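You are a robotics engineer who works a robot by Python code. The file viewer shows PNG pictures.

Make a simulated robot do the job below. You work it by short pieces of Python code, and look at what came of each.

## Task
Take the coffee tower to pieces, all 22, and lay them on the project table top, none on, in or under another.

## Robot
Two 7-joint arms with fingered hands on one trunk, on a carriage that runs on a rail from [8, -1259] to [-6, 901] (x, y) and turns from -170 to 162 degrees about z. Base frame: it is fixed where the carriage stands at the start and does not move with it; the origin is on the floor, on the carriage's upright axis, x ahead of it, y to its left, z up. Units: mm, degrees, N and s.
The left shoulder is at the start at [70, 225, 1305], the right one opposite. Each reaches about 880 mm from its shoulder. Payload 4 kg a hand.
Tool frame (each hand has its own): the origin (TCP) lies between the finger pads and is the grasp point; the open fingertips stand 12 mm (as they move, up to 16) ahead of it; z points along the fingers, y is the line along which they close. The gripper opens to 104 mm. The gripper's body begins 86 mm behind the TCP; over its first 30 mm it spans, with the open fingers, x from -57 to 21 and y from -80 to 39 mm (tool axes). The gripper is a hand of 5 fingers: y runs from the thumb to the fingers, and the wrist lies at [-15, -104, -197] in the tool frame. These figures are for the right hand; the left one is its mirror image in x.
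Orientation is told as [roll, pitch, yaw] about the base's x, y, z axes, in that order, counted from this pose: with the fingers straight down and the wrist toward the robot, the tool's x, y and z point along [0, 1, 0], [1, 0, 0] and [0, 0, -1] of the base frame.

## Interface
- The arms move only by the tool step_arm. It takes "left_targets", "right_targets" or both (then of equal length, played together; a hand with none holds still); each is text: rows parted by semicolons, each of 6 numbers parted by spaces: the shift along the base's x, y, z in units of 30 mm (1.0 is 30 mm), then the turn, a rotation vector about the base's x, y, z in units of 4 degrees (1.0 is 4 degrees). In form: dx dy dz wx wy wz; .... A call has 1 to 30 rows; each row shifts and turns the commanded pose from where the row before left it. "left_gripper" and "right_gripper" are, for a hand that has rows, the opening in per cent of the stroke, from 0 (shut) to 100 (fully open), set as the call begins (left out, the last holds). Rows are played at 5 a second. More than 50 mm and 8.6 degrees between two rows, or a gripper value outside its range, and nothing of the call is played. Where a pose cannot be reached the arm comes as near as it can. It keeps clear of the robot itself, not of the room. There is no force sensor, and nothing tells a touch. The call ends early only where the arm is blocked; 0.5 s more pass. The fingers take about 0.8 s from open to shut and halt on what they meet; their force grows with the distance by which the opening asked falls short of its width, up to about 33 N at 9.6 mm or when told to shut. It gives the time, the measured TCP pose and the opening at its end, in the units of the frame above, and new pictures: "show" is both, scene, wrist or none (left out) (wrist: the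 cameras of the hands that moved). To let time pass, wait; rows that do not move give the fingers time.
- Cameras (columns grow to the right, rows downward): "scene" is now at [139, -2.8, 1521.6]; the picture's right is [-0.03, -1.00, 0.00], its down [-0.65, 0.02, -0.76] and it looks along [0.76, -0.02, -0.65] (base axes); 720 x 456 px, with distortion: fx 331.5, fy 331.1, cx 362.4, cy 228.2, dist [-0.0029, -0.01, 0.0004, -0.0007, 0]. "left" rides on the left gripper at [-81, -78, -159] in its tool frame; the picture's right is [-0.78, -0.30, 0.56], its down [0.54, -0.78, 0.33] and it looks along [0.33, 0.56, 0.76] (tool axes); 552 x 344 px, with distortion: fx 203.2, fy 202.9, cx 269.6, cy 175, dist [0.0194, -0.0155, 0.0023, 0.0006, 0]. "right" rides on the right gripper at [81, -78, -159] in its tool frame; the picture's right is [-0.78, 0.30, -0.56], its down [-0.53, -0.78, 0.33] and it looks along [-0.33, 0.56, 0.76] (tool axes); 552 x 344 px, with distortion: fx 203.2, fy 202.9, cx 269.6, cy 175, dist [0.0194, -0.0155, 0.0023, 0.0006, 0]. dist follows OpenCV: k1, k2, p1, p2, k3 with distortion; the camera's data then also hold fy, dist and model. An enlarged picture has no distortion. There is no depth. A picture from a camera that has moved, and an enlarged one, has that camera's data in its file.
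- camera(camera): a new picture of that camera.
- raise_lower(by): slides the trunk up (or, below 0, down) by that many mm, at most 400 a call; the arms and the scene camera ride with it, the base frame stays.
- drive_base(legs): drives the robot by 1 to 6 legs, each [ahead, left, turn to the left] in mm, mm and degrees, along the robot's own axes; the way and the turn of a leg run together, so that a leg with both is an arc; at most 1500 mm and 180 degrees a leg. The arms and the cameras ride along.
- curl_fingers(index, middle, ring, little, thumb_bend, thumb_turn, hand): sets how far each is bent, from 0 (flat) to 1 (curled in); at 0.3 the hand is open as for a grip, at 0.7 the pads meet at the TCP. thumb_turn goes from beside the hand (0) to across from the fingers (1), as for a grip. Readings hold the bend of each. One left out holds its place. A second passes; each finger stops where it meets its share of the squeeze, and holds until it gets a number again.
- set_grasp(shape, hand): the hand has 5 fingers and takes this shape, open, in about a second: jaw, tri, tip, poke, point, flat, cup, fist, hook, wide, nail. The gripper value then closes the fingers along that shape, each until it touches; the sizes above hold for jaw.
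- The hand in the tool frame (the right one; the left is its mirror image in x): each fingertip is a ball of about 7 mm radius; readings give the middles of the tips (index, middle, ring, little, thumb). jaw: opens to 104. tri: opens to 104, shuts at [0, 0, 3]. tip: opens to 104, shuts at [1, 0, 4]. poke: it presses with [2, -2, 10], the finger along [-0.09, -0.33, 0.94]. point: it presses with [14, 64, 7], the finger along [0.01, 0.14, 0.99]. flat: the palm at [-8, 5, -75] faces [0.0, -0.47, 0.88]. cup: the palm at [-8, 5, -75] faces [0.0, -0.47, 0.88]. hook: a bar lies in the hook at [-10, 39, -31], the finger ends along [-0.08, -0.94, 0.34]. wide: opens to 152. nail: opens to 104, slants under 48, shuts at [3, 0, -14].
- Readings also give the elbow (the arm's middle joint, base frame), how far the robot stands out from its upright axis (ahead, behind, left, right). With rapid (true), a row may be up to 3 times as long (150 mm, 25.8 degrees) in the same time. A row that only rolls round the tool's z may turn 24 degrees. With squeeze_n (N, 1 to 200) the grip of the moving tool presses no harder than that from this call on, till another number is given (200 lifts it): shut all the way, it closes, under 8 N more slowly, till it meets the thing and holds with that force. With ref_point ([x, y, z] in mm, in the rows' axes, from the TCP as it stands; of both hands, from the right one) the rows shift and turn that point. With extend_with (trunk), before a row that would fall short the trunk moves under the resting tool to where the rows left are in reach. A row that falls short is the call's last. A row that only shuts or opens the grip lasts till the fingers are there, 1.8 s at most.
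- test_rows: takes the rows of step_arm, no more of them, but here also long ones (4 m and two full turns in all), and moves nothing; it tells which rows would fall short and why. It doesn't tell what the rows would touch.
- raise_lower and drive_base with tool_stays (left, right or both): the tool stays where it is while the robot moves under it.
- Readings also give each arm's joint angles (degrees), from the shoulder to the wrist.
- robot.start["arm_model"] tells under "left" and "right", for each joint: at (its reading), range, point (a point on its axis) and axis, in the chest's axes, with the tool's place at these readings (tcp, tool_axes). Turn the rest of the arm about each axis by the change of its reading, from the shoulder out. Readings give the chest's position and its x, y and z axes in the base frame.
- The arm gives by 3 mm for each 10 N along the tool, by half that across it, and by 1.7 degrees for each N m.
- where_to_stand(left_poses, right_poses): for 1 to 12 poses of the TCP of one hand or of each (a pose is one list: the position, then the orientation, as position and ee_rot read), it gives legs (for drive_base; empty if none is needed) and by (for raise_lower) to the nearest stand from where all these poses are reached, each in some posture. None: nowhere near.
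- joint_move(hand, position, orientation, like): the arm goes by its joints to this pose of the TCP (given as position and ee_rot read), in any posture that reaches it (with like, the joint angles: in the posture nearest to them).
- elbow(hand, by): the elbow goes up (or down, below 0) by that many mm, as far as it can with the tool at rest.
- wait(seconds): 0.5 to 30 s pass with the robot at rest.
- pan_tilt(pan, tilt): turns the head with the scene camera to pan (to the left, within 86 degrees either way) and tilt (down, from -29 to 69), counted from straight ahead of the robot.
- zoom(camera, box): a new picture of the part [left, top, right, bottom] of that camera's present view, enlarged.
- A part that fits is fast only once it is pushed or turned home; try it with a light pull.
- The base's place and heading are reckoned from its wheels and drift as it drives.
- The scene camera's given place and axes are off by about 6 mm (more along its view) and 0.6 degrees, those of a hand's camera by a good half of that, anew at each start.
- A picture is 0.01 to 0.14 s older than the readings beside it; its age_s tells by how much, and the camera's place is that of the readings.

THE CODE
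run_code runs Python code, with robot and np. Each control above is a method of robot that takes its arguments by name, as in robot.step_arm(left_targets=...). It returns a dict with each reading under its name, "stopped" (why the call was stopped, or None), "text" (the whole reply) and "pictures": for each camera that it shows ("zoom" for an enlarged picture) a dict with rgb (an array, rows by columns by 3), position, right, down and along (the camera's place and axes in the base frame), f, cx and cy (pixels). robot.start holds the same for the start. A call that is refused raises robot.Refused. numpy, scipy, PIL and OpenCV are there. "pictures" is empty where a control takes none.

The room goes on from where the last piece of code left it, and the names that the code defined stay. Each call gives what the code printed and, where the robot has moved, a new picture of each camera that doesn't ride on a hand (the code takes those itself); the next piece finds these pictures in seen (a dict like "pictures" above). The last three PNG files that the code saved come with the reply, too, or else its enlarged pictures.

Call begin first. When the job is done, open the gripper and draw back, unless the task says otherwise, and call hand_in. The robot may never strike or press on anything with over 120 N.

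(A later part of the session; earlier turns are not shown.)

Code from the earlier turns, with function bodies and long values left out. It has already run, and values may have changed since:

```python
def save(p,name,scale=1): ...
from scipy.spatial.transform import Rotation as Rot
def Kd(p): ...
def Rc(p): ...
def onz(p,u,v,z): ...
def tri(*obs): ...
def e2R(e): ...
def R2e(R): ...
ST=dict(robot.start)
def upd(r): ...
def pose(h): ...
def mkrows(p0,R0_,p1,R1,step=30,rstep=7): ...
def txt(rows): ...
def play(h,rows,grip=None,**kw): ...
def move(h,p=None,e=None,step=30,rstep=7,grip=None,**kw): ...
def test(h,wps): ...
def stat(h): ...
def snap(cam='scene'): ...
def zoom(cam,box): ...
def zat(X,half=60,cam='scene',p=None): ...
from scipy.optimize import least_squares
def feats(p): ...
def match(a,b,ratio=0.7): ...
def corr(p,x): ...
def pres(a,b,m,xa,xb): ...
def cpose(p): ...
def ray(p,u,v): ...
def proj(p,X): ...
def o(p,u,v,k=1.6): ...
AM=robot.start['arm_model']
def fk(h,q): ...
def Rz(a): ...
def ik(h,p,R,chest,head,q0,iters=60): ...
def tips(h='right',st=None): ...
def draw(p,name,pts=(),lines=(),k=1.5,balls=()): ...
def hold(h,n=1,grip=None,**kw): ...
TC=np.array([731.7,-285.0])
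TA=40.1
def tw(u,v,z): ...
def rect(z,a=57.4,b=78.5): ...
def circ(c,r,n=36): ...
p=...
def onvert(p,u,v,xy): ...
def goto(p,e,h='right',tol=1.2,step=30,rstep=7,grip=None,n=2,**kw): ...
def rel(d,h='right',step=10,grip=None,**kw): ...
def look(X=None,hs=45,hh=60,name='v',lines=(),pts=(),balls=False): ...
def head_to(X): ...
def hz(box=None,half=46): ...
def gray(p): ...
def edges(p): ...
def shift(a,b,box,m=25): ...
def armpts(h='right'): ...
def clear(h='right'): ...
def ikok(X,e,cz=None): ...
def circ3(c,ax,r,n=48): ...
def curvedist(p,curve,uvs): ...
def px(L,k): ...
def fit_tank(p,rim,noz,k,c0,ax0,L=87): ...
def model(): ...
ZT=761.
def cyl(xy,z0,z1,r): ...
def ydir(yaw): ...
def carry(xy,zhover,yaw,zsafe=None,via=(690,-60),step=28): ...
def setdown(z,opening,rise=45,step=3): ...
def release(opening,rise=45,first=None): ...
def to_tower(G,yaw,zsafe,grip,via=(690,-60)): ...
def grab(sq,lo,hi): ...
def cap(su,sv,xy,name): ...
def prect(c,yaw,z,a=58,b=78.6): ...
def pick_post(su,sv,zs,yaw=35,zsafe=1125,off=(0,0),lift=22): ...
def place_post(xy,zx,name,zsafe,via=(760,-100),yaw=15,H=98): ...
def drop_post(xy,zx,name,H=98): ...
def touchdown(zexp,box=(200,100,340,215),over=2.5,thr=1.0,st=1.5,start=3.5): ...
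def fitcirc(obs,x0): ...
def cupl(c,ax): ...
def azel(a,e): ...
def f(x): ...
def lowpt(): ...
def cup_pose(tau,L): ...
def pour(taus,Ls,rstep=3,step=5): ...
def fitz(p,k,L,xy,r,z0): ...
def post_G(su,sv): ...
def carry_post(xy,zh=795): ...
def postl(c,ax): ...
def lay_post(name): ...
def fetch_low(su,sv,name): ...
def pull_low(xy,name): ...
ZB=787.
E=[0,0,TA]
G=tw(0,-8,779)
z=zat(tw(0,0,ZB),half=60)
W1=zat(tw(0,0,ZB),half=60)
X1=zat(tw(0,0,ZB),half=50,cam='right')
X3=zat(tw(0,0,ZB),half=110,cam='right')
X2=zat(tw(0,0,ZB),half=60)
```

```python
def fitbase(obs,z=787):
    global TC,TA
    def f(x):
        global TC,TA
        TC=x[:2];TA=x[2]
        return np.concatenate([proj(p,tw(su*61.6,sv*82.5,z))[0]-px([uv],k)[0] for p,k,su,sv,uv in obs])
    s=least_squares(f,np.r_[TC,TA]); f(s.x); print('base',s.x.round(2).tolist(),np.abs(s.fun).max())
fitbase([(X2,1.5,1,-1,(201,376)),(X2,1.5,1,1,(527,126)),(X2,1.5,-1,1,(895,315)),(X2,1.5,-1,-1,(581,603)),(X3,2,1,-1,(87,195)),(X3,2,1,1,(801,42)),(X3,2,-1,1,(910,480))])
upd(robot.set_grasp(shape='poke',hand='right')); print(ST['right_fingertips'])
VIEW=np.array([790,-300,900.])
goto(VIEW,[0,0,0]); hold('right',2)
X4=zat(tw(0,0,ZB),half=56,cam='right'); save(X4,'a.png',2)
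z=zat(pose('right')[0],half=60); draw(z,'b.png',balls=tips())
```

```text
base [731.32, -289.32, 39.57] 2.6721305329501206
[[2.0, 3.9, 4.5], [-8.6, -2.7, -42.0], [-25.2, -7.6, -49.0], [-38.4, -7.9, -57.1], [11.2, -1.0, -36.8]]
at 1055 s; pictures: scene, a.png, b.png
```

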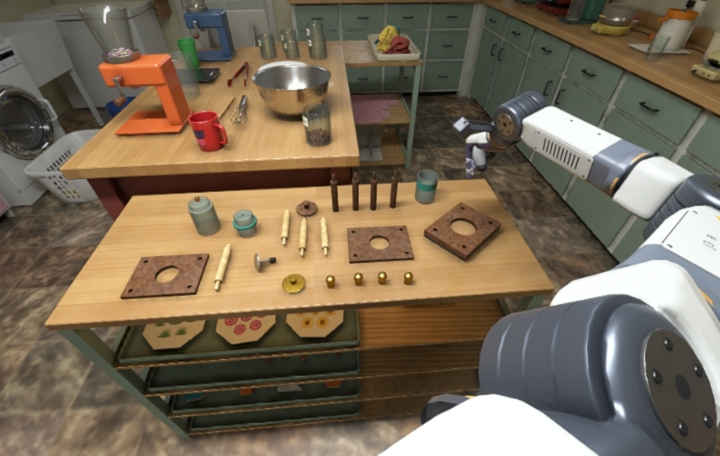

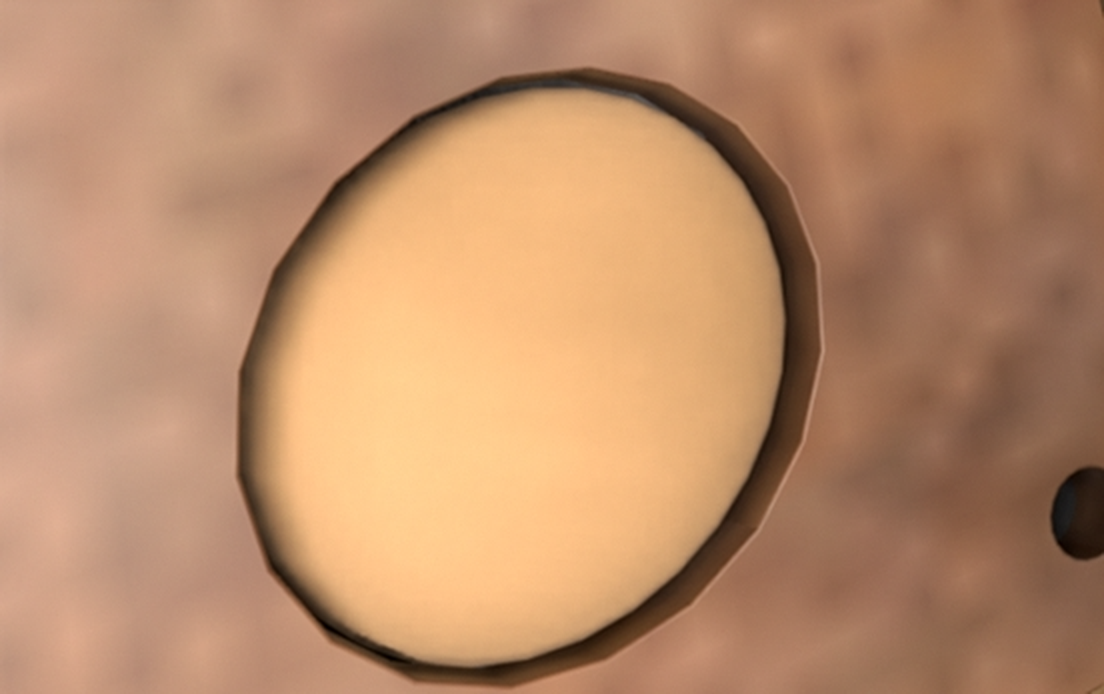

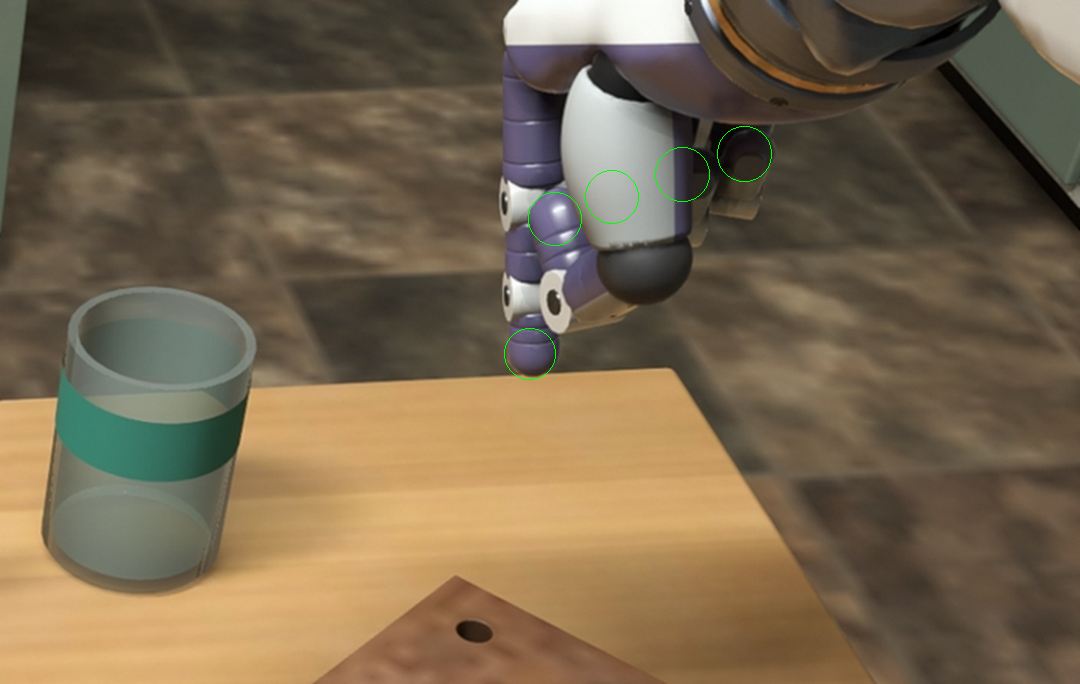

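```python
E=[0,-12,TA];R=e2R(E);tip=np.array([2,3.9,4.5])
def tipat(X): return np.array(X,float)-R@tip
B0=tw(0,-5,778.5+7)
move('right',tipat(B0+[0,0,45]),E,step=20); goto(tipat(B0+[0,0,5]),E,step=8)
for i in range(5):
    rel([0,0,-1.5]); print(ST['right_position'],ST['right_fingertips'][0],tips()[0])
Y0=zat(B0,half=70,cam='right'); save(Y0,'a.png',1.8)
rel(7*ydir(TA),step=1); hold('right'); print(tips()[0])
Y1=zat(B0,half=70,cam='right'); save(Y1,'b.png',1.8)
rel([0,0,25],step=5); move('right',VIEW,[0,0,0],step=20); goto(VIEW,[0,0,0]); hold('right',2)
X5=zat(tw(0,0,ZB),half=56,cam='right'); save(X5,'c.png',2)
```

```text
[727.9, -290.0, 793.9] [1.6, -0.1, 3.0] [ 727.3 -288.4  790.9]
[725.8, -289.9, 792.0] [1.6, -0.1, 3.0] [ 725.2 -288.3  789. ]
[726.1, -290.0, 790.7] [1.6, -0.1, 3.0] [ 725.5 -288.4  787.7]
[725.6, -289.3, 789.7] [1.6, -0.1, 3.0] [ 725.  -287.7  786.7]
[726.2, -289.9, 787.4] [1.6, -0.1, 3.0] [ 725.6 -288.3  784.4]
[ 731.  -282.3  785.6]
at 1068 s; pictures: scene, a.png, b.png, c.png
```

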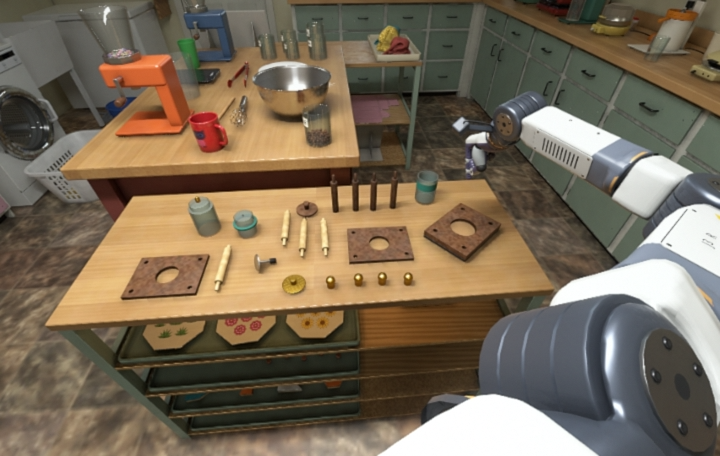

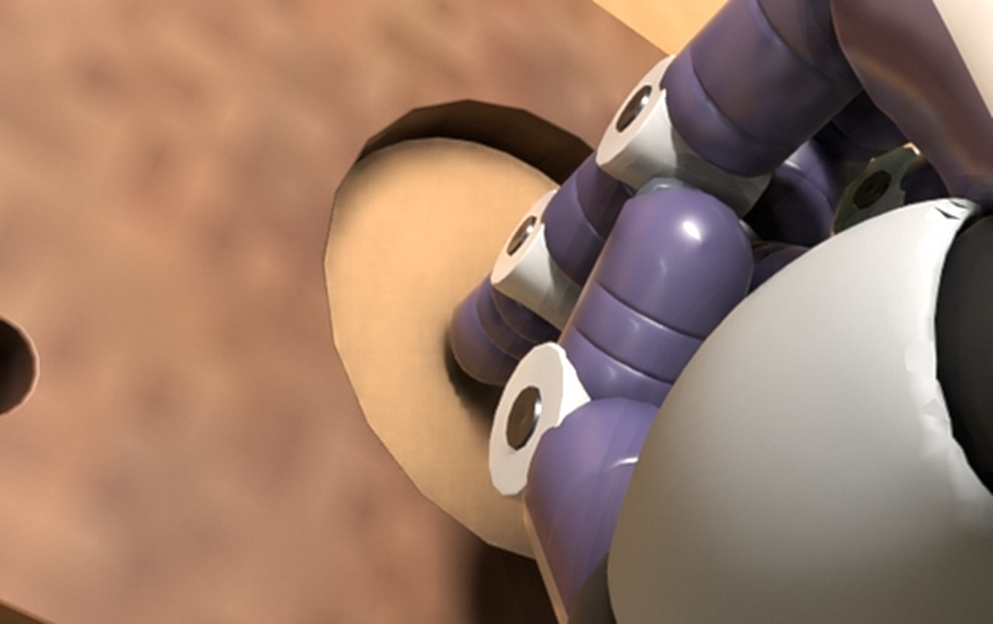

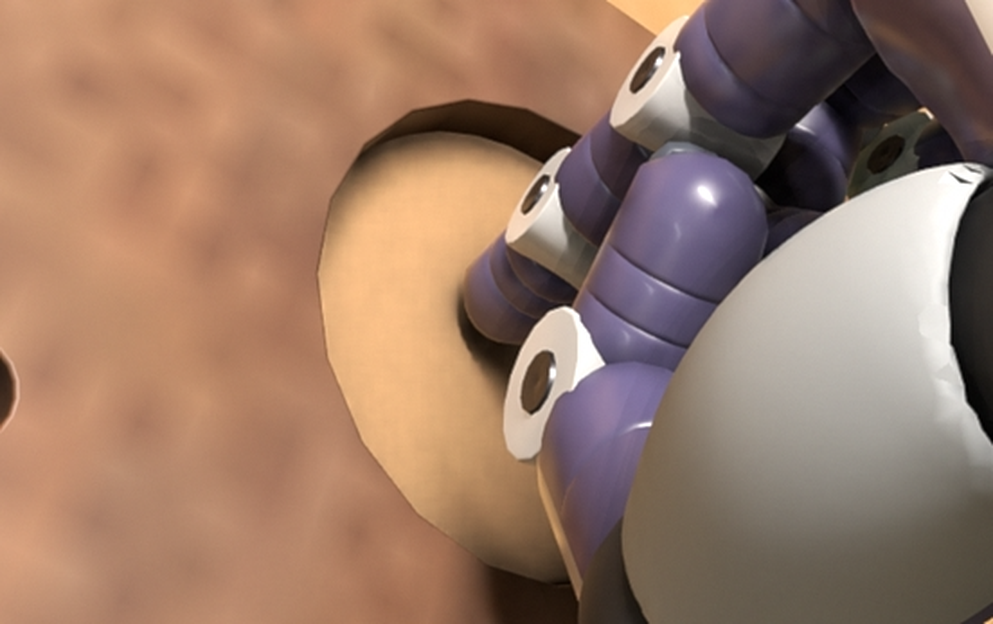

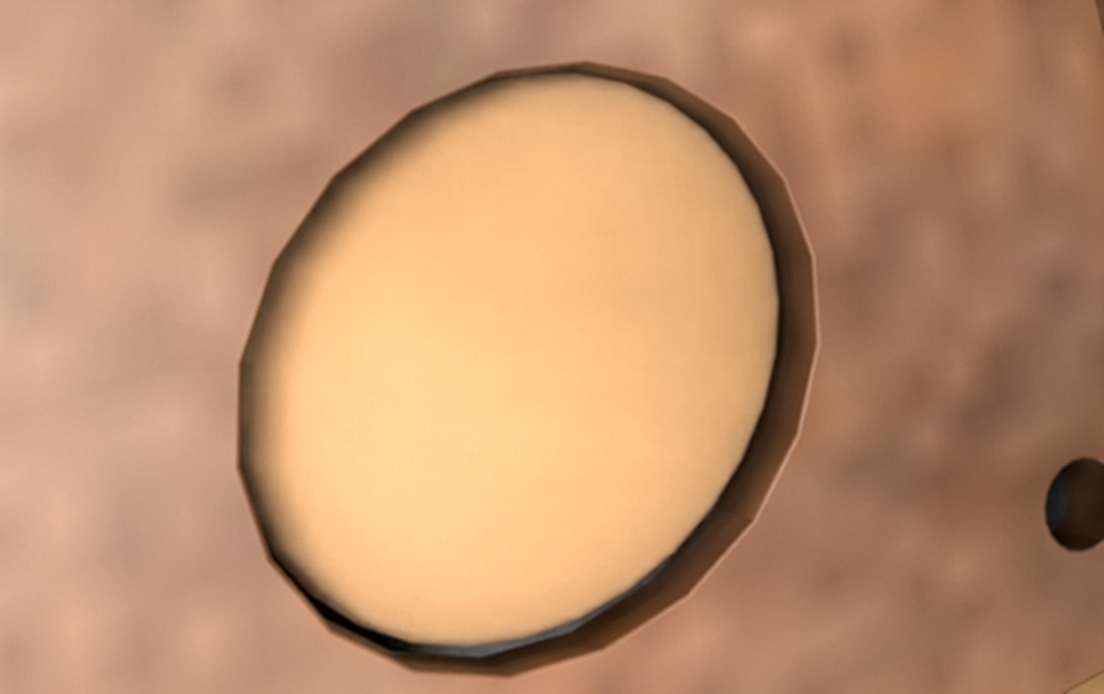

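```python
ED=zat([545,-300,750],half=75); save(ED,'a.png',1.5)
def Ry(a): return Rot.from_euler('y',a,degrees=True).as_matrix()
def slabT(tau,xp,y):
    # slab frame: origin at far bottom edge, x ahead, z up
    R=Ry(tau); P0=np.array([xp,y,ZT])
    if tau<=90: return R,P0
    return R,P0+[26,0,0]-R@np.array([0,0,26.])
def hand_on_slab(tau,phi,xp=628,y=-300,over=False,g=(-105,0,13)):
    Rs,t=slabT(tau,xp,y)
    Rh=Rz(phi)@e2R([0,-90,0])
    if over: Rh=Rh@Rz(180)
    return t+Rs@(np.array(g)-4*Rh[:,2]),Rs@Rh
rng=np.random.default_rng(0); rg=np.array(AM['right']['range'])
def study(phi,cz,over,head=40.6,cy=0):
    best=None
    for k in range(6):
        q=rng.uniform(rg[:,0]*0.8,rg[:,1]*0.8); qs=[];ok=True
        for tau in (0,20,40,60,80,100,120):
            p,R=hand_on_slab(tau,phi,over=over)
            q,e,pts=ik('right',p,R,np.array([0,cy,cz]),head,q,iters=60)
            if e>1: ok=False;break
            qs.append((q,pts[3]))
        if ok:
            m=min(min((q-rg[:,0]).min(),(rg[:,1]-q).min()) for q,_ in qs)
            if best is None or m>best[0]: best=(m,qs)
    return best
for over in (False,True):
  for cz in (800,950,1100):
    for phi in (-30,0,30,60):
        b=study(phi,cz,over)
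        if b: print(over,cz,phi,round(b[0]),b[1][0][0].round(0),b[1][0][1].round(0),b[1][-1][0].round(0),b[1][-1][1].round(0))
```

```text
False 800 60 4 [  17.   28.  105.  102.  120. -102.  -35.] [ 374. -206.  519.] [ -33.   84.   92.   55.   97. -111.   47.] [ 414. -389.  788.]
False 950 30 4 [-15.  -3.  89. 106. 141. -71. -89.] [ 134. -187.  621.] [ -62.   80.   91.   65.   96. -101.   26.] [ 392. -405.  931.]
False 950 60 6 [ 106.  137. -139.   86.   34.   94.   44.] [ 187. -456.  871.] [ -1. 124. -69.  66.  34.  74. 166.] [ 397. -340. 1126.]
False 1100 0 4 [ -9. -17.  83.  92. -30.  67.  48.] [109. -98. 773.] [-62.  80.  66.  77.  83. -86.  19.] [ 397. -402. 1075.]
False 1100 30 4 [ -13.   -1.   85.   77.  142.  -89. -109.] [ 154. -185.  768.] [-62.  74.  66.  68. 105. -78.  19.] [ 367. -419. 1057.]
False 1100 60 4 [ -25.   23.   61.   54.  159. -107. -108.] [ 205. -314.  817.] [-62.  68.  59.  63. 133. -70.  16.] [ 336. -431. 1037.]
at 1068 s; pictures: a.png
```

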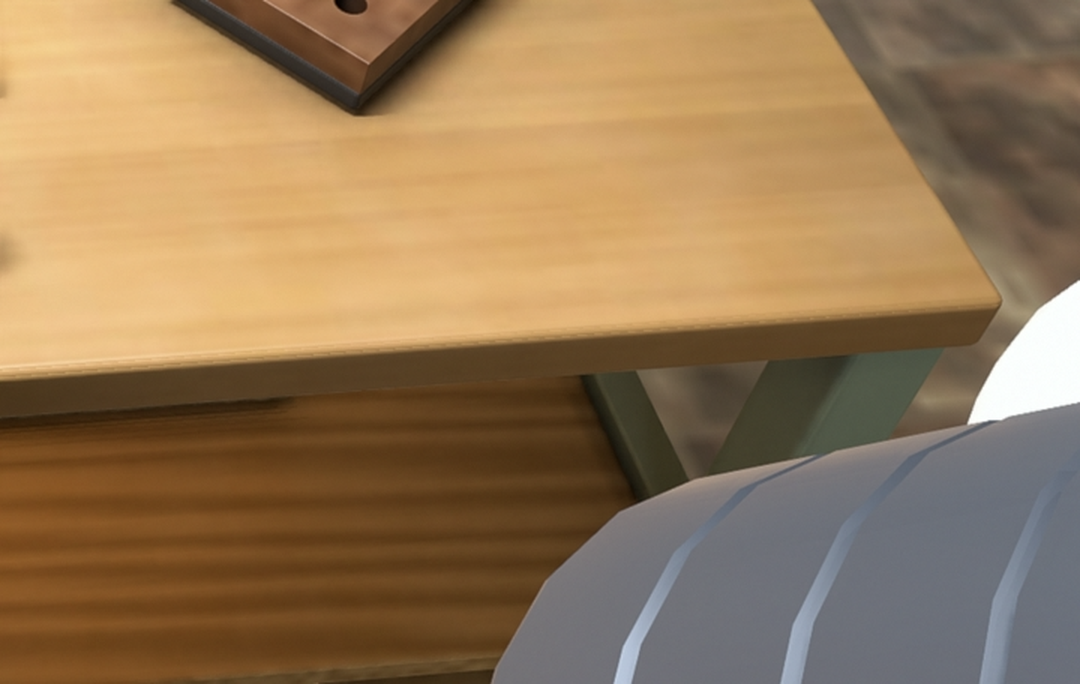

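```python
import inspect
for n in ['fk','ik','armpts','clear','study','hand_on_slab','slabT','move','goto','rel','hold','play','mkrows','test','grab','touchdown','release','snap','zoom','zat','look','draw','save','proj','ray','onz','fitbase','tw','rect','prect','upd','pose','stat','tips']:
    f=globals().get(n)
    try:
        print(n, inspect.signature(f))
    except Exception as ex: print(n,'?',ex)
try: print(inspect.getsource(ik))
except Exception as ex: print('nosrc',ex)
am=robot.start['arm_model']['right']
print(am)
print({k:v for k,v in ST.items() if k not in ('text','pictures')})
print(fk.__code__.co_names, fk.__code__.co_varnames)
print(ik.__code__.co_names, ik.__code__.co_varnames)
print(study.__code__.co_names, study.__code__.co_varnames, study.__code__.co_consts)
```

```text
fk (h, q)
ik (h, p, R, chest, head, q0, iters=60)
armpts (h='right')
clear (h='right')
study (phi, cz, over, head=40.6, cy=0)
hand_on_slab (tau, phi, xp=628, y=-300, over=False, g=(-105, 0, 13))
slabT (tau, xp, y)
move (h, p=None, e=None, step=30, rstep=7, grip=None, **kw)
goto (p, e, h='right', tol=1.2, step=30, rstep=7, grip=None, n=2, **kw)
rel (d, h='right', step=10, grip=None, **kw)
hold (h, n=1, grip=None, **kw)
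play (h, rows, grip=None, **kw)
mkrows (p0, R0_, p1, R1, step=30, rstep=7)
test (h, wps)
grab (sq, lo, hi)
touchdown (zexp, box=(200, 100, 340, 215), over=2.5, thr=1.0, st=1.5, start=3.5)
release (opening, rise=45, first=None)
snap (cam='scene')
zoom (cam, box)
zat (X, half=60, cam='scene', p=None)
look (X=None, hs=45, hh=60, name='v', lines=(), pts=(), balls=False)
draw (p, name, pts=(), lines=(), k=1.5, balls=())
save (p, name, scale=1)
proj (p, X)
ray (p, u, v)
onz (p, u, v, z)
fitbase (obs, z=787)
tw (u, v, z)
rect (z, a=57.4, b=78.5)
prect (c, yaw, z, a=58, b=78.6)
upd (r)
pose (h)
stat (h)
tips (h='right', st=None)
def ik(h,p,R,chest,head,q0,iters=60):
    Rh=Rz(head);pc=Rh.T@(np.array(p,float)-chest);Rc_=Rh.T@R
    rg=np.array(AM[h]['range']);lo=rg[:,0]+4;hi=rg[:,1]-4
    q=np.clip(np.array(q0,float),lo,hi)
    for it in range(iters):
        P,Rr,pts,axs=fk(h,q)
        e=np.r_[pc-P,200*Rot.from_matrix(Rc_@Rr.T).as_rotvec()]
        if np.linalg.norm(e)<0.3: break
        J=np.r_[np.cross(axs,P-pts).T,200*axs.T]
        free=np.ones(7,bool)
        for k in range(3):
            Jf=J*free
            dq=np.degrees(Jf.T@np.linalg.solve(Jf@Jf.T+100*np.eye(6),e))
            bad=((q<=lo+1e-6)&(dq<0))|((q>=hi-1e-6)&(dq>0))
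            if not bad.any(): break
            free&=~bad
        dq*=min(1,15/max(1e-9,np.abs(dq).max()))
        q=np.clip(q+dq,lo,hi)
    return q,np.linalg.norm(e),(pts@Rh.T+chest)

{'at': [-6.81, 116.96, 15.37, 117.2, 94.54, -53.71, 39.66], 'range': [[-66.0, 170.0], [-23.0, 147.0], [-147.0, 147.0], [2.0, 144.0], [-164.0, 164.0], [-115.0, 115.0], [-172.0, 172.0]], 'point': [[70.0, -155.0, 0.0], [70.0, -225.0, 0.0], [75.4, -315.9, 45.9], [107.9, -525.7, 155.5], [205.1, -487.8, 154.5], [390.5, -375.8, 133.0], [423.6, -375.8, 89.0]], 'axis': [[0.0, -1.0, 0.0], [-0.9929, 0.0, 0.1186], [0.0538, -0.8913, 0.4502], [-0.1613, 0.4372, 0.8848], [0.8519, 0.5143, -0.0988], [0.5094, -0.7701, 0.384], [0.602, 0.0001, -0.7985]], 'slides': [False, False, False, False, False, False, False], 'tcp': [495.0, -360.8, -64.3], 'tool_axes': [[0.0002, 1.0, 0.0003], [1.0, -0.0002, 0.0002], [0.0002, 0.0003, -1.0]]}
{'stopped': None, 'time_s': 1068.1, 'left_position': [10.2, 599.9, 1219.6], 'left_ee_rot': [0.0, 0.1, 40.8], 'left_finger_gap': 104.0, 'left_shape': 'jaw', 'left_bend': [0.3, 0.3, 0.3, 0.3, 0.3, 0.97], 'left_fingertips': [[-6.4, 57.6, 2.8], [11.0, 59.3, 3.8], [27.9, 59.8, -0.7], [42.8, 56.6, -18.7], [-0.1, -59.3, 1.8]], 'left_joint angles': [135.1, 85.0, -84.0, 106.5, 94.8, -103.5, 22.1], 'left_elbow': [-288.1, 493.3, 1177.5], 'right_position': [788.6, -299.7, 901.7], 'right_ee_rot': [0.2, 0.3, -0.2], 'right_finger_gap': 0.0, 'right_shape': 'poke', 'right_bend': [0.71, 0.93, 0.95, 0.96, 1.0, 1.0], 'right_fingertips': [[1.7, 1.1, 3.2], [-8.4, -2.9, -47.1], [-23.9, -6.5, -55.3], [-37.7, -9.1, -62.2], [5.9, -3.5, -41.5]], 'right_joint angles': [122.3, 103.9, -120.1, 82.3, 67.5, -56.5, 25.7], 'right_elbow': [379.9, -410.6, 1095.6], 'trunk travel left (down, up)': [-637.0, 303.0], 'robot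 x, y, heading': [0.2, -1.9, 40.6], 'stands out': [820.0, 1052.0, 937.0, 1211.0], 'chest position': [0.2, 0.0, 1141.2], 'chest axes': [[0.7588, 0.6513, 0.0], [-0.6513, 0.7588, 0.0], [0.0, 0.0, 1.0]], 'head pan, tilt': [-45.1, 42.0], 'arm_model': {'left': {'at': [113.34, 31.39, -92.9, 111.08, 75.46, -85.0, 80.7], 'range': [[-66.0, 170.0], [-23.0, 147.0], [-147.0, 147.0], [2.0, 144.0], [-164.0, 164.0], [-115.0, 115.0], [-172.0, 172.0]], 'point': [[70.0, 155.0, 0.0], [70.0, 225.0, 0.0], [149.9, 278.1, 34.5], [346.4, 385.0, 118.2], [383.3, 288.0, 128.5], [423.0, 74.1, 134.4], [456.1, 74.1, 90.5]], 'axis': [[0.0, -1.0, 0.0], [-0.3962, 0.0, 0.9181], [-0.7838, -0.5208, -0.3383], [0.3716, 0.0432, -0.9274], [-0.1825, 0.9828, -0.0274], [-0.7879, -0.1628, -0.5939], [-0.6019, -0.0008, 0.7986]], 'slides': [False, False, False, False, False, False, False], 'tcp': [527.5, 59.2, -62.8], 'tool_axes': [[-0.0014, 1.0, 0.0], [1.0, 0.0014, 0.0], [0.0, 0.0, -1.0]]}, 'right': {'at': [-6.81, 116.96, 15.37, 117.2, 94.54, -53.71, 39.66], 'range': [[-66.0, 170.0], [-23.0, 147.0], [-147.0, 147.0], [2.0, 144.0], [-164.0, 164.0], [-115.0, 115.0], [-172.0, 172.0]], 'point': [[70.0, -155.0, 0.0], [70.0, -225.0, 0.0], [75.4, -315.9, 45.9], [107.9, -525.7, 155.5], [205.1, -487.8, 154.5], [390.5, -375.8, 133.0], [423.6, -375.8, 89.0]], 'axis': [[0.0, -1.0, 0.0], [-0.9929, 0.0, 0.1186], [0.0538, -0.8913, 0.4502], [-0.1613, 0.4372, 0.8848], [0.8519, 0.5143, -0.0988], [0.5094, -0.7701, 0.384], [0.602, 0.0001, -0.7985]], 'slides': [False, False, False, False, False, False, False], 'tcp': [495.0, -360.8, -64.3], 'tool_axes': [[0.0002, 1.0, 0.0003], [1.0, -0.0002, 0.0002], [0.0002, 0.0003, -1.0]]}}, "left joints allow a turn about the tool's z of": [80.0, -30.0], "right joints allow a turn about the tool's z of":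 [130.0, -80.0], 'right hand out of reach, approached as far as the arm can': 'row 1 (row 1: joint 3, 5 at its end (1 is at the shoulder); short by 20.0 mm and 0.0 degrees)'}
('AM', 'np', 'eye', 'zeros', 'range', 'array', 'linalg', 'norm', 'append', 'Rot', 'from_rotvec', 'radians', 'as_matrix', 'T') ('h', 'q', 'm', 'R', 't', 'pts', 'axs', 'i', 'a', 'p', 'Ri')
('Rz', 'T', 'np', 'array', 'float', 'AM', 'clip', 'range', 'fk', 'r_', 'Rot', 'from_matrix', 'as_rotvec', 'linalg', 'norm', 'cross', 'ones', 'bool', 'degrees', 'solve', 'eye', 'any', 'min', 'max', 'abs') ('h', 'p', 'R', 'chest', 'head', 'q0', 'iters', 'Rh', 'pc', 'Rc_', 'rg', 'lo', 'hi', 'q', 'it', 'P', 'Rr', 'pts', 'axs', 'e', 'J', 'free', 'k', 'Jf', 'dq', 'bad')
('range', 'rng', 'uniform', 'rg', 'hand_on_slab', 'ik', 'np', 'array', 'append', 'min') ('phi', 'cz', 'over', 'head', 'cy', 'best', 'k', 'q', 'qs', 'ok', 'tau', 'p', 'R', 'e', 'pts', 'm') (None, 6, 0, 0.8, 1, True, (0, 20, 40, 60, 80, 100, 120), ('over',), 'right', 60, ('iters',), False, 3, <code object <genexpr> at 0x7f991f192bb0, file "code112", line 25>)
at 1068 s; pictures: none, as the robot has not moved
```

```python
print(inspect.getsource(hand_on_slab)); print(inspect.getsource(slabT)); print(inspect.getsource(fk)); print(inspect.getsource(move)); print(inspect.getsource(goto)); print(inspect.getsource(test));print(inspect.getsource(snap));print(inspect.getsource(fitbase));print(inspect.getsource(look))
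p=snap(); save(p,'a',1.5)
r=upd(robot.pan_tilt(pan=-85,tilt=35)); p=snap(); save(p,'b',1.5)
r=upd(robot.pan_tilt(pan=-45,tilt=42))
```

```text
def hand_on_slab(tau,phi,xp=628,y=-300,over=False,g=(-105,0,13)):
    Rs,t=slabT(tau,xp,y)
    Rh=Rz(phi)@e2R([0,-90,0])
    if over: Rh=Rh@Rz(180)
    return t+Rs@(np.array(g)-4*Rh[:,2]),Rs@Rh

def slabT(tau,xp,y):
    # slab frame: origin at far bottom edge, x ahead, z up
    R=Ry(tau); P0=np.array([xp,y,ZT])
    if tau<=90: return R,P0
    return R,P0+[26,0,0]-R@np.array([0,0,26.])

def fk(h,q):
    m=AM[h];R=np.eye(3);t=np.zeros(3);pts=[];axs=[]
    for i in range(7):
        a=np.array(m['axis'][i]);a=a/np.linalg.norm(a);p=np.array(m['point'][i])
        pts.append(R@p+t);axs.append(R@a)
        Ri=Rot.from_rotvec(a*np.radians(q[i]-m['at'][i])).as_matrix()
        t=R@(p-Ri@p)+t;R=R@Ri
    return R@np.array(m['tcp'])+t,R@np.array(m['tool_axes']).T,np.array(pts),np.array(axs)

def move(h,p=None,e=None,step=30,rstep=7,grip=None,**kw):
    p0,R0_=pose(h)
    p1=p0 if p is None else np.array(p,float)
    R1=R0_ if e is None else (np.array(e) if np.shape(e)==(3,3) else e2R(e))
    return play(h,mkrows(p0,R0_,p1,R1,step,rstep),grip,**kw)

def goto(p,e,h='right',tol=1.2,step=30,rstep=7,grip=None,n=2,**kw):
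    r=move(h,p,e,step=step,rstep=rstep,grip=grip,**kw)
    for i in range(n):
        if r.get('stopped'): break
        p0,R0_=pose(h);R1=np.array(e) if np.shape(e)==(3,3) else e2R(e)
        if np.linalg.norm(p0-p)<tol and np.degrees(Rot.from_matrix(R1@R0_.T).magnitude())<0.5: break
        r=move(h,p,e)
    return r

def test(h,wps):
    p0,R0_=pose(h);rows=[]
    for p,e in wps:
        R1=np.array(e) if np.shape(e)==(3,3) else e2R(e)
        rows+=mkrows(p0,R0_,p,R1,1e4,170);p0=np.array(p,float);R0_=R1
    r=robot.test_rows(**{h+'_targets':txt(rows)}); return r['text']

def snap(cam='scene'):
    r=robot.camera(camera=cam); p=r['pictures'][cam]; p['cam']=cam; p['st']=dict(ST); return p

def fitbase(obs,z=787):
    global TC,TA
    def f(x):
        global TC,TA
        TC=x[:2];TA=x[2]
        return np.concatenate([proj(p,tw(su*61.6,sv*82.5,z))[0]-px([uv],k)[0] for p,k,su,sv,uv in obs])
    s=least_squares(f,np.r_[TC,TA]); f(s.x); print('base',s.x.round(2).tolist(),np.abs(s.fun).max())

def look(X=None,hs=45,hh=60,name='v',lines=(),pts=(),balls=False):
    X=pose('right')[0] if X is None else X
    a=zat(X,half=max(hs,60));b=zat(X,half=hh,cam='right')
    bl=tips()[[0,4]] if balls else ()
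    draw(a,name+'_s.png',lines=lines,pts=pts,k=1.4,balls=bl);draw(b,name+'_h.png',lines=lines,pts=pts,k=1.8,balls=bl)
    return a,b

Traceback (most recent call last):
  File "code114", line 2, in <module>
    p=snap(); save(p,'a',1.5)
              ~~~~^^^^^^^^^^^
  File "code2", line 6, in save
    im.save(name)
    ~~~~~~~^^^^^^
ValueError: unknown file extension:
at 1068 s; pictures: none, as the robot has not moved
```

```python
p=snap(); save(p,'a.png',1.5)
r=upd(robot.pan_tilt(pan=-85,tilt=35)); p=snap(); save(p,'b.png',1.5)
r=upd(robot.pan_tilt(pan=-45,tilt=42))
```

```text
at 1071 s; pictures: scene, a.png, b.png
```

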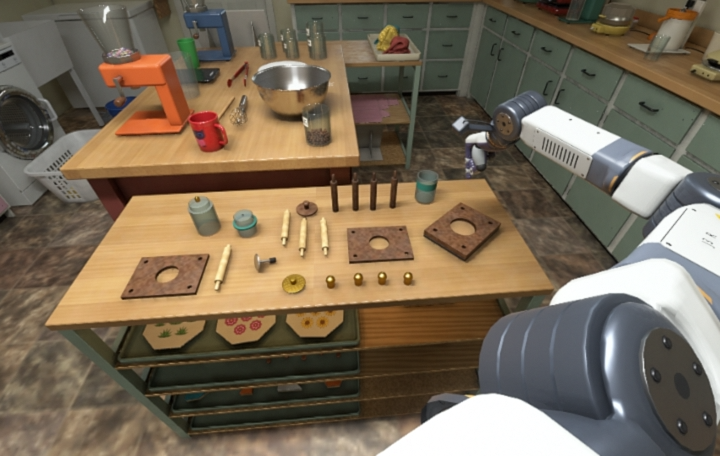

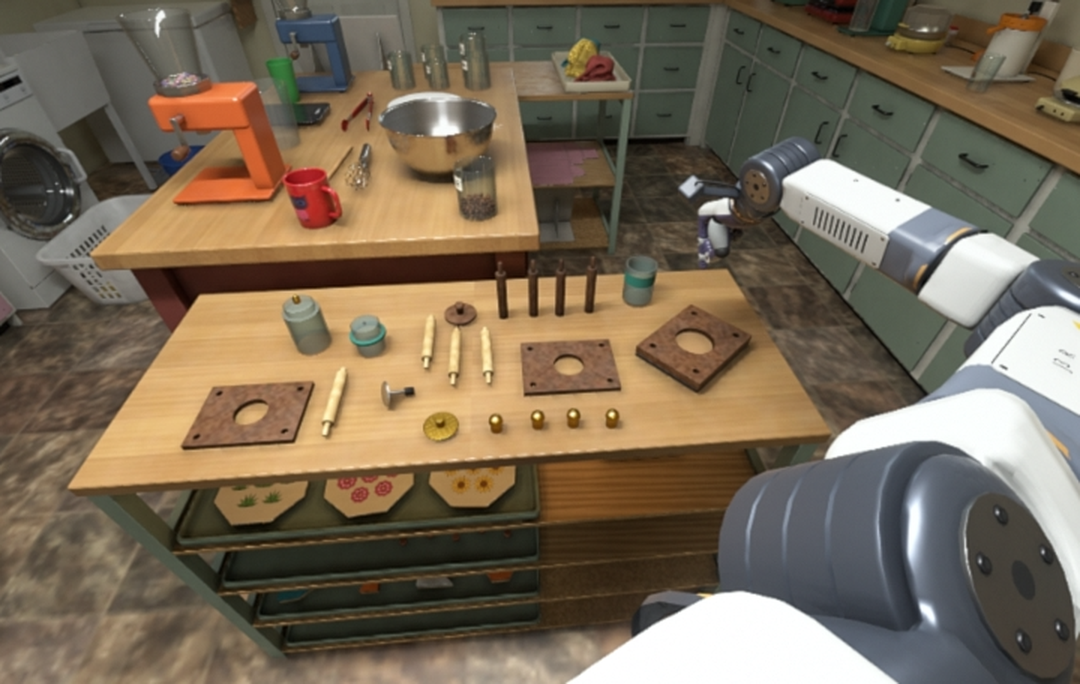

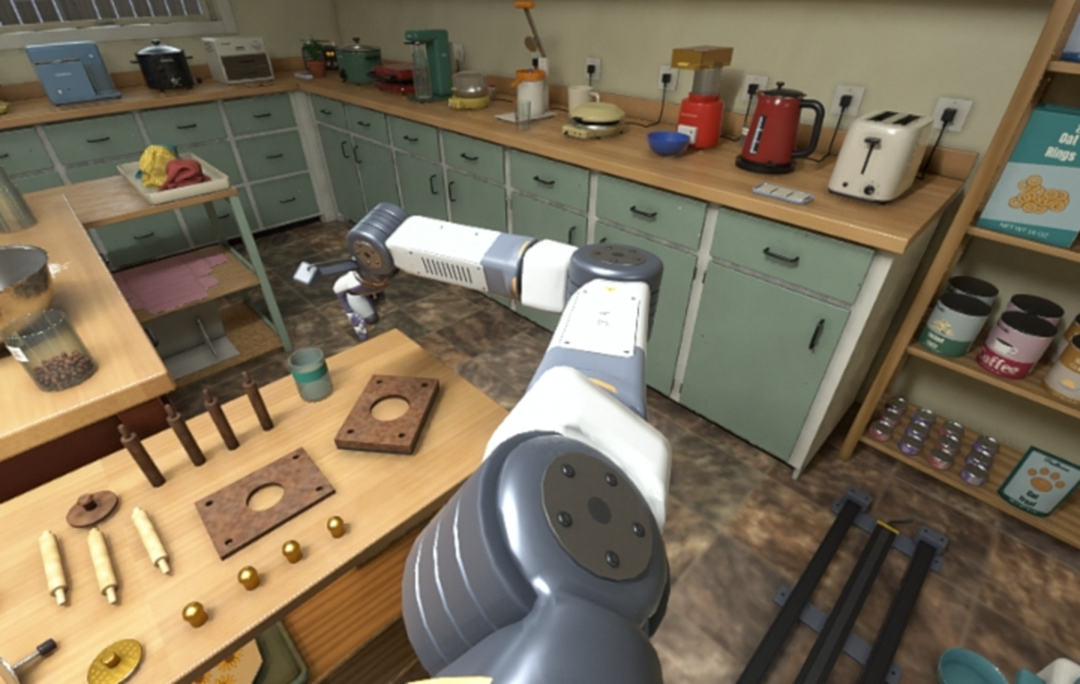

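```python
import time
rg=np.array(AM['right']['range'])
def path_poses(psi,phi,P,taus=(0,20,40,60,80,100,120),g=(-103,-45,13)):
    out=[]
    for tau in taus:
        p,R=hand_on_slab(tau,phi,0,0,False,g)
        p=Rz(psi)@(p-[0,0,ZT])+[P[0],P[1],ZT]; out.append((p,Rz(psi)@R))
    return out
def study2(poses,chest,head,seeds):
    best=None
    for q in seeds:
        qs=[];ok=True
        for p,R in poses:
            q,e,pts=ik('right',p,R,np.array(chest,float),head,q,iters=30)
            if e>2: ok=False;break
            qs.append(q)
        if ok:
            qs=np.array(qs);m=min((qs-rg[:,0]).min(),(rg[:,1]-qs).min())
            if best is None or m>best[0]: best=(m,qs)
    return best
seeds=[[20,40,0,90,0,40,0],[60,70,-60,90,30,60,40],[20,30,0,90,-60,40,-60],[30,50,-20,90,60,-40,60]]
t0=time.time();res=[]
for psi,phi in [(0,55),(-30,65),(-90,90)]:
  for cy in [0,-300,-600]:
    for head in [0,35,70]:
      for cz in [900,1050]:
        P=(628,-300) if psi==0 else ((610,-330) if psi==-30 else (585,-300))
        b=study2(path_poses(psi,phi,P),[0,cy,cz],head,seeds)
        if b: print(psi,phi,cy,head,cz,round(b[0]),b[1][0].round().tolist(),b[1][-1].round().tolist())
print(time.time()-t0)
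```

```text
0 55 0 35 900 4 [65.0, 115.0, -130.0, 89.0, 63.0, 111.0, 28.0] [-23.0, 129.0, -64.0, 53.0, 46.0, 88.0, 164.0]
0 55 -300 0 900 21 [16.0, 35.0, -35.0, 108.0, 13.0, 31.0, 32.0] [78.0, 18.0, -39.0, 59.0, 80.0, -84.0, 63.0]
0 55 -300 0 1050 33 [13.0, 27.0, -39.0, 84.0, 6.0, 54.0, 29.0] [67.0, 24.0, -53.0, 62.0, 87.0, -67.0, 56.0]
0 55 -300 35 1050 13 [-34.0, 33.0, 6.0, 100.0, 16.0, 61.0, 21.0] [1.0, 82.0, -2.0, 95.0, 107.0, -50.0, 63.0]
0 55 -600 35 900 12 [0.0, -2.0, -7.0, 113.0, -40.0, 18.0, 45.0] [62.0, 7.0, 5.0, 81.0, 27.0, -103.0, 73.0]
0 55 -600 35 1050 15 [-3.0, -8.0, 0.0, 88.0, -31.0, 45.0, 29.0] [44.0, 11.0, 1.0, 82.0, 32.0, -87.0, 71.0]
0 55 -600 70 1050 6 [-29.0, 7.0, 19.0, 105.0, 14.0, 47.0, 2.0] [29.0, 21.0, 58.0, 105.0, 25.0, -109.0, 54.0]
-30 65 0 0 900 19 [-16.0, 44.0, 10.0, 108.0, 11.0, 43.0, 45.0] [-46.0, 113.0, 40.0, 78.0, 145.0, -43.0, 53.0]
-30 65 0 0 1050 32 [-9.0, 42.0, -10.0, 84.0, 15.0, 65.0, 32.0] [39.0, 64.0, -29.0, 77.0, 100.0, -54.0, 61.0]
-30 65 -300 0 900 8 [-4.0, 7.0, -20.0, 120.0, -28.0, 17.0, 40.0] [50.0, -6.0, 7.0, 104.0, 22.0, -107.0, 80.0]
-30 65 -300 0 1050 19 [-9.0, 2.0, -16.0, 95.0, -23.0, 45.0, 28.0] [30.0, 1.0, 1.0, 103.0, 28.0, -86.0, 78.0]
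-30 65 -600 35 900 4 [5.0, 4.0, -32.0, 111.0, -117.0, -32.0, 106.0] [48.0, -18.0, 16.0, 116.0, -17.0, -105.0, 81.0]
-90 90 0 0 900 4 [-9.0, -0.0, -2.0, 122.0, 7.0, 14.0, -8.0] [29.0, -19.0, 20.0, 138.0, 151.0, 80.0, -80.0]
-90 90 0 0 1050 7 [13.0, 41.0, -59.0, 97.0, 74.0, 74.0, -49.0] [0.0, 39.0, -14.0, 131.0, 157.0, 79.0, -4.0]
-90 90 -300 0 900 4 [2.0, -19.0, -40.0, 96.0, 39.0, 37.0, -71.0] [28.0, -19.0, -41.0, 119.0, 112.0, 103.0, -35.0]
-90 90 -300 0 1050 4 [1.0, -19.0, -33.0, 71.0, 19.0, 56.0, -45.0] [2.0, -19.0, -36.0, 112.0, 104.0, 78.0, -17.0]
-90 90 -300 35 1050 7 [-6.0, 10.0, -29.0, 96.0, -125.0, -72.0, 110.0] [-10.0, -5.0, -11.0, 137.0, -74.0, -88.0, 163.0]
-90 90 -600 70 900 4 [33.0, 33.0, -49.0, 96.0, 95.0, 106.0, -108.0] [31.0, -4.0, -2.0, 121.0, 83.0, 111.0, -37.0]
-90 90 -600 70 1050 4 [15.0, -18.0, 21.0, 71.0, 23.0, 71.0, -61.0] [13.0, -19.0, 10.0, 115.0, 84.0, 94.0, -8.0]
8.56172800064087
at 1071 s; pictures: none, as the robot has not moved
```

```python
P=(634,-290);psi=-20
drag=[(np.array([731-(731-576)*s,-289+20*s,782]),e2R([0,0,39.6-59.6*s])) for s in np.linspace(0,1,5)]
dseeds=[[20,80,0,90,90,-50,40],[60,60,-40,90,90,-70,40]]
for cy in [-50,-150,-250,-350]:
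  for cz in [1000,1060,1120]:
    s=''
    for phi in (50,60,70):
        b=study2(path_poses(psi,phi,P,g=(-103,-48,13)),[0,cy,cz],0,seeds[:2]); s+=f' phi{phi}:{round(b[0]) if b else None}'
    b=study2(drag,[0,cy,cz],0,dseeds)
    print(cy,cz,s,'drag',(round(b[0]),b[1][0].round().tolist(),b[1][-1].round().tolist()) if b else None)
```

```text
-50 1000  phi50:21 phi60:28 phi70:None drag (18, [72.0, 32.0, -53.0, 58.0, 76.0, -69.0, -23.0], [63.0, 45.0, -59.0, 112.0, 39.0, -97.0, 72.0])
-50 1060  phi50:27 phi60:33 phi70:None drag (23, [67.0, 31.0, -54.0, 56.0, 76.0, -63.0, -26.0], [54.0, 44.0, -59.0, 110.0, 32.0, -92.0, 72.0])
-50 1120  phi50:33 phi60:39 phi70:None drag (29, [62.0, 29.0, -54.0, 51.0, 77.0, -57.0, -31.0], [46.0, 42.0, -58.0, 106.0, 25.0, -86.0, 72.0])
-150 1000  phi50:15 phi60:21 phi70:26 drag (11, [73.0, 25.0, -58.0, 60.0, 71.0, -67.0, -12.0], [66.0, 30.0, -64.0, 107.0, 35.0, -104.0, 79.0])
-150 1060  phi50:21 phi60:26 phi70:32 drag (15, [68.0, 24.0, -59.0, 58.0, 70.0, -61.0, -14.0], [58.0, 30.0, -64.0, 106.0, 28.0, -100.0, 79.0])
-150 1120  phi50:28 phi60:33 phi70:40 drag (21, [64.0, 22.0, -59.0, 54.0, 69.0, -55.0, -18.0], [50.0, 28.0, -64.0, 102.0, 20.0, -94.0, 78.0])
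-250 1000  phi50:8 phi60:18 phi70:24 drag (7, [75.0, 14.0, -62.0, 57.0, 66.0, -65.0, -3.0], [70.0, 15.0, -70.0, 98.0, 33.0, -108.0, 85.0])
-250 1060  phi50:11 phi60:25 phi70:30 drag (11, [70.0, 13.0, -63.0, 55.0, 65.0, -59.0, -5.0], [62.0, 15.0, -70.0, 97.0, 26.0, -104.0, 84.0])
-250 1120  phi50:15 phi60:29 phi70:38 drag (17, [66.0, 12.0, -64.0, 50.0, 64.0, -53.0, -9.0], [55.0, 14.0, -70.0, 93.0, 18.0, -98.0, 83.0])
-350 1000  phi50:4 phi60:4 phi70:6 drag (9, [79.0, 0.0, -65.0, 45.0, 64.0, -61.0, 0.0], [74.0, -1.0, -74.0, 83.0, 34.0, -106.0, 90.0])
-350 1060  phi50:4 phi60:4 phi70:9 drag (13, [74.0, -1.0, -66.0, 42.0, 62.0, -56.0, -1.0], [67.0, -1.0, -75.0, 82.0, 27.0, -102.0, 89.0])
-350 1120  phi50:4 phi60:4 phi70:15 drag (18, [70.0, -3.0, -67.0, 35.0, 62.0, -50.0, -6.0], [60.0, -1.0, -76.0, 78.0, 20.0, -97.0, 89.0])
at 1071 s; pictures: none, as the robot has not moved
```

```python
r=move('right',[700,-320,1010],[0,0,10],step=25); print(r['stopped']); stat('right')
r=upd(robot.drive_base(legs=[[0,0,-40.6],[0,-80,0]])); print(r['text'][:1500])
r=upd(robot.pan_tilt(pan=-15,tilt=42))
```

```text
None
right [700.2, -320.3, 1008.4] [0.1, -0.3, 9.9] gap 0.0 q [125.3, 116.3, -96.2, 97.7, 71.3, -80.3, 8.9] elb [321.6, -433.7, 1063.0] chest [0.2, 0.1, 1141.5] t 1072.7
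time_s: 1076.0
left_position: [396.9, 369.3, 1219.6]
left_ee_rot: [0.1, 0.1, 0.4]
left_finger_gap: 104.0
left_shape: jaw
left_bend: [0.3, 0.3, 0.3, 0.3, 0.3, 0.97]
left_fingertips: [[-6.4, 57.6, 2.8], [11.0, 59.3, 3.8], [27.9, 59.8, -0.7], [42.8, 56.6, -18.7], [-0.1, -59.3, 1.8]]
left_joint angles: [135.1, 85.0, -84.0, 106.5, 94.8, -103.4, 22.1]
left_elbow: [101.9, 482.4, 1178.8]
right_position: [326.6, -780.1, 1007.4]
right_ee_rot: [0.2, -0.1, -30.4]
right_finger_gap: 0.0
right_shape: poke
right_bend: [0.71, 0.93, 0.95, 0.96, 1.0, 1.0]
right_fingertips: [[1.7, 1.1, 3.2], [-8.4, -2.9, -47.1], [-23.9, -6.5, -55.3], [-37.7, -9.1, -62.2], [5.9, -3.5, -41.5]]
right_joint angles: [125.3, 116.2, -96.3, 97.5, 71.3, -80.3, 8.9]
right_elbow: [-34.0, -618.4, 1064.2]
trunk travel left (down, up): [-637.0, 303.0]
robot x, y, heading: [4.2, -82.7, 0.4]
stands out: [474.0, 228.0, 1200.0, 1400.0]
chest position: [1.7, -80.3, 1142.1]
chest axes: [[1.0, 0.0056, 0.0], [-0.0056, 1.0, 0.002], [0.0, -0.002, 1.0]]
head pan, tilt: [-45.1, 42.1]
at 1077 s; pictures: scene
```

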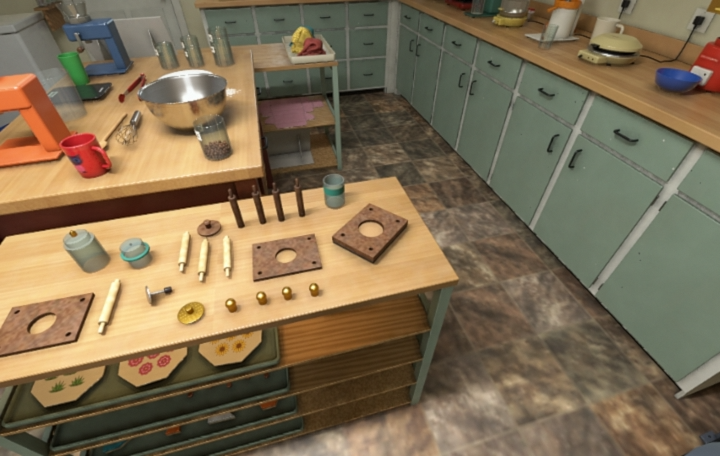

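```python
a=zat([731,-289,780],half=55)
draw(a,'a.png',lines=[rect(787,61.6,82.5),rect(761,61.6,82.5)],k=1.6)
b=zat([560,-300,760],half=110)
draw(b,'b.png',lines=[np.array([[541,-100,761],[541,-440,761],[800,-440,761]])],k=1.6)
print(a['rgb'].shape,b['rgb'].shape)
```

```text
(456, 720, 3) (456, 720, 3)
at 1077 s; pictures: a.png, b.png
```

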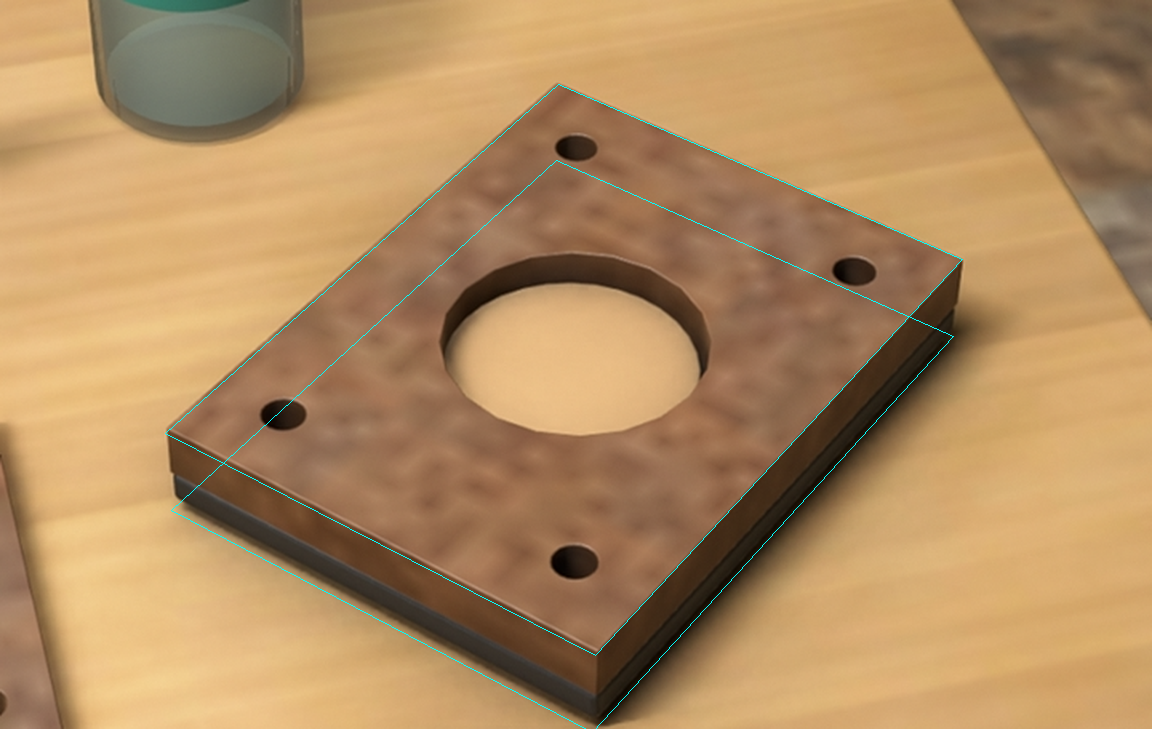

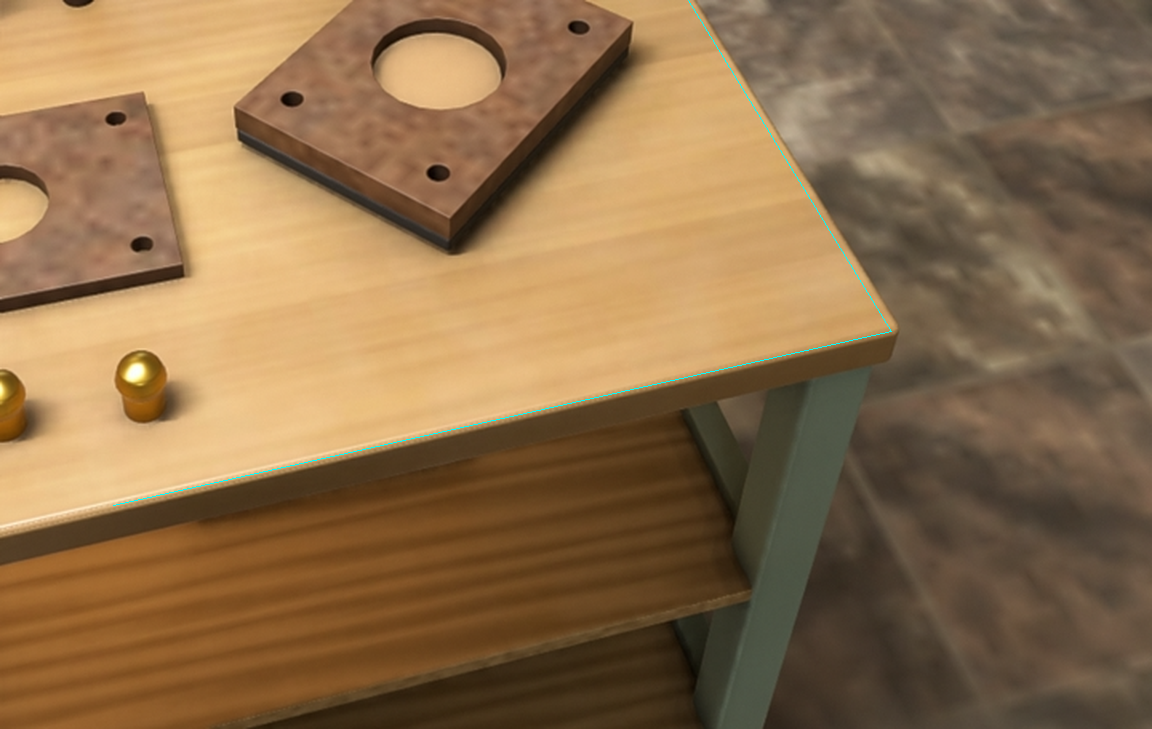

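```python
r=move('right',[560,-450,960],[0,0,10],step=35); print(r['stopped']); stat('right')
r=upd(robot.set_grasp(shape='wide',hand='right')); print(ST['right_finger_gap'],ST['right_fingertips'])
for g in (90,80,70):
    hold('right',3,grip=g); print(g,ST['right_finger_gap'],ST['right_fingertips'],ST['right_bend'])
hold('right',3,grip=100)
print(test('right',[([731,-289,880],[0,0,39.6]),([731,-289,770],[0,0,39.6]),([680,-285,770],[0,0,10]),([576,-269,770],[0,0,-20]),([576,-269,870],[0,0,-20])]))
```

```text
None
right [559.7, -451.4, 960.4] [0.1, 0.0, 10.0] gap 0.0 q [114.5, 75.0, -116.9, 106.4, 79.7, -51.0, 26.1] elb [174.2, -627.1, 1180.9] chest [0.5, -79.3, 1145.2] t 1080.3
145.8 [[6.3, 81.1, -12.9], [-10.8, 77.1, -10.0], [-27.9, 73.9, -11.8], [-46.9, 69.7, -28.0], [-1.1, -80.1, -11.3]]
90 140.3 [[5.7, 75.0, -8.2], [-10.9, 74.6, -6.1], [-27.4, 76.7, -9.8], [-44.0, 72.5, -31.3], [0.3, -74.9, -8.6]] [0.21, 0.21, 0.19, 0.09, 0.0, 1.0]
80 119.8 [[6.3, 67.1, -2.3], [-11.0, 68.3, -0.9], [-27.2, 68.6, -4.3], [-43.3, 65.0, -24.7], [-0.6, -68.9, -2.5]] [0.26, 0.25, 0.24, 0.19, 0.05, 0.98]
70 105.8 [[6.0, 59.9, 2.3], [-11.1, 60.5, 2.4], [-26.8, 59.9, -0.8], [-43.7, 57.9, -20.1], [0.0, -60.2, 1.0]] [0.3, 0.29, 0.29, 0.29, 0.3, 0.97]
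every row is in reach
right fingertips at the last pose, as now bent (base frame): [[654.0, -290.0, 884.0], [649.0, -307.0, 882.0], [644.0, -322.0, 886.0], [633.0, -338.0, 907.0], [497.0, -239.0, 884.0]]
at 1087 s; pictures: scene
```

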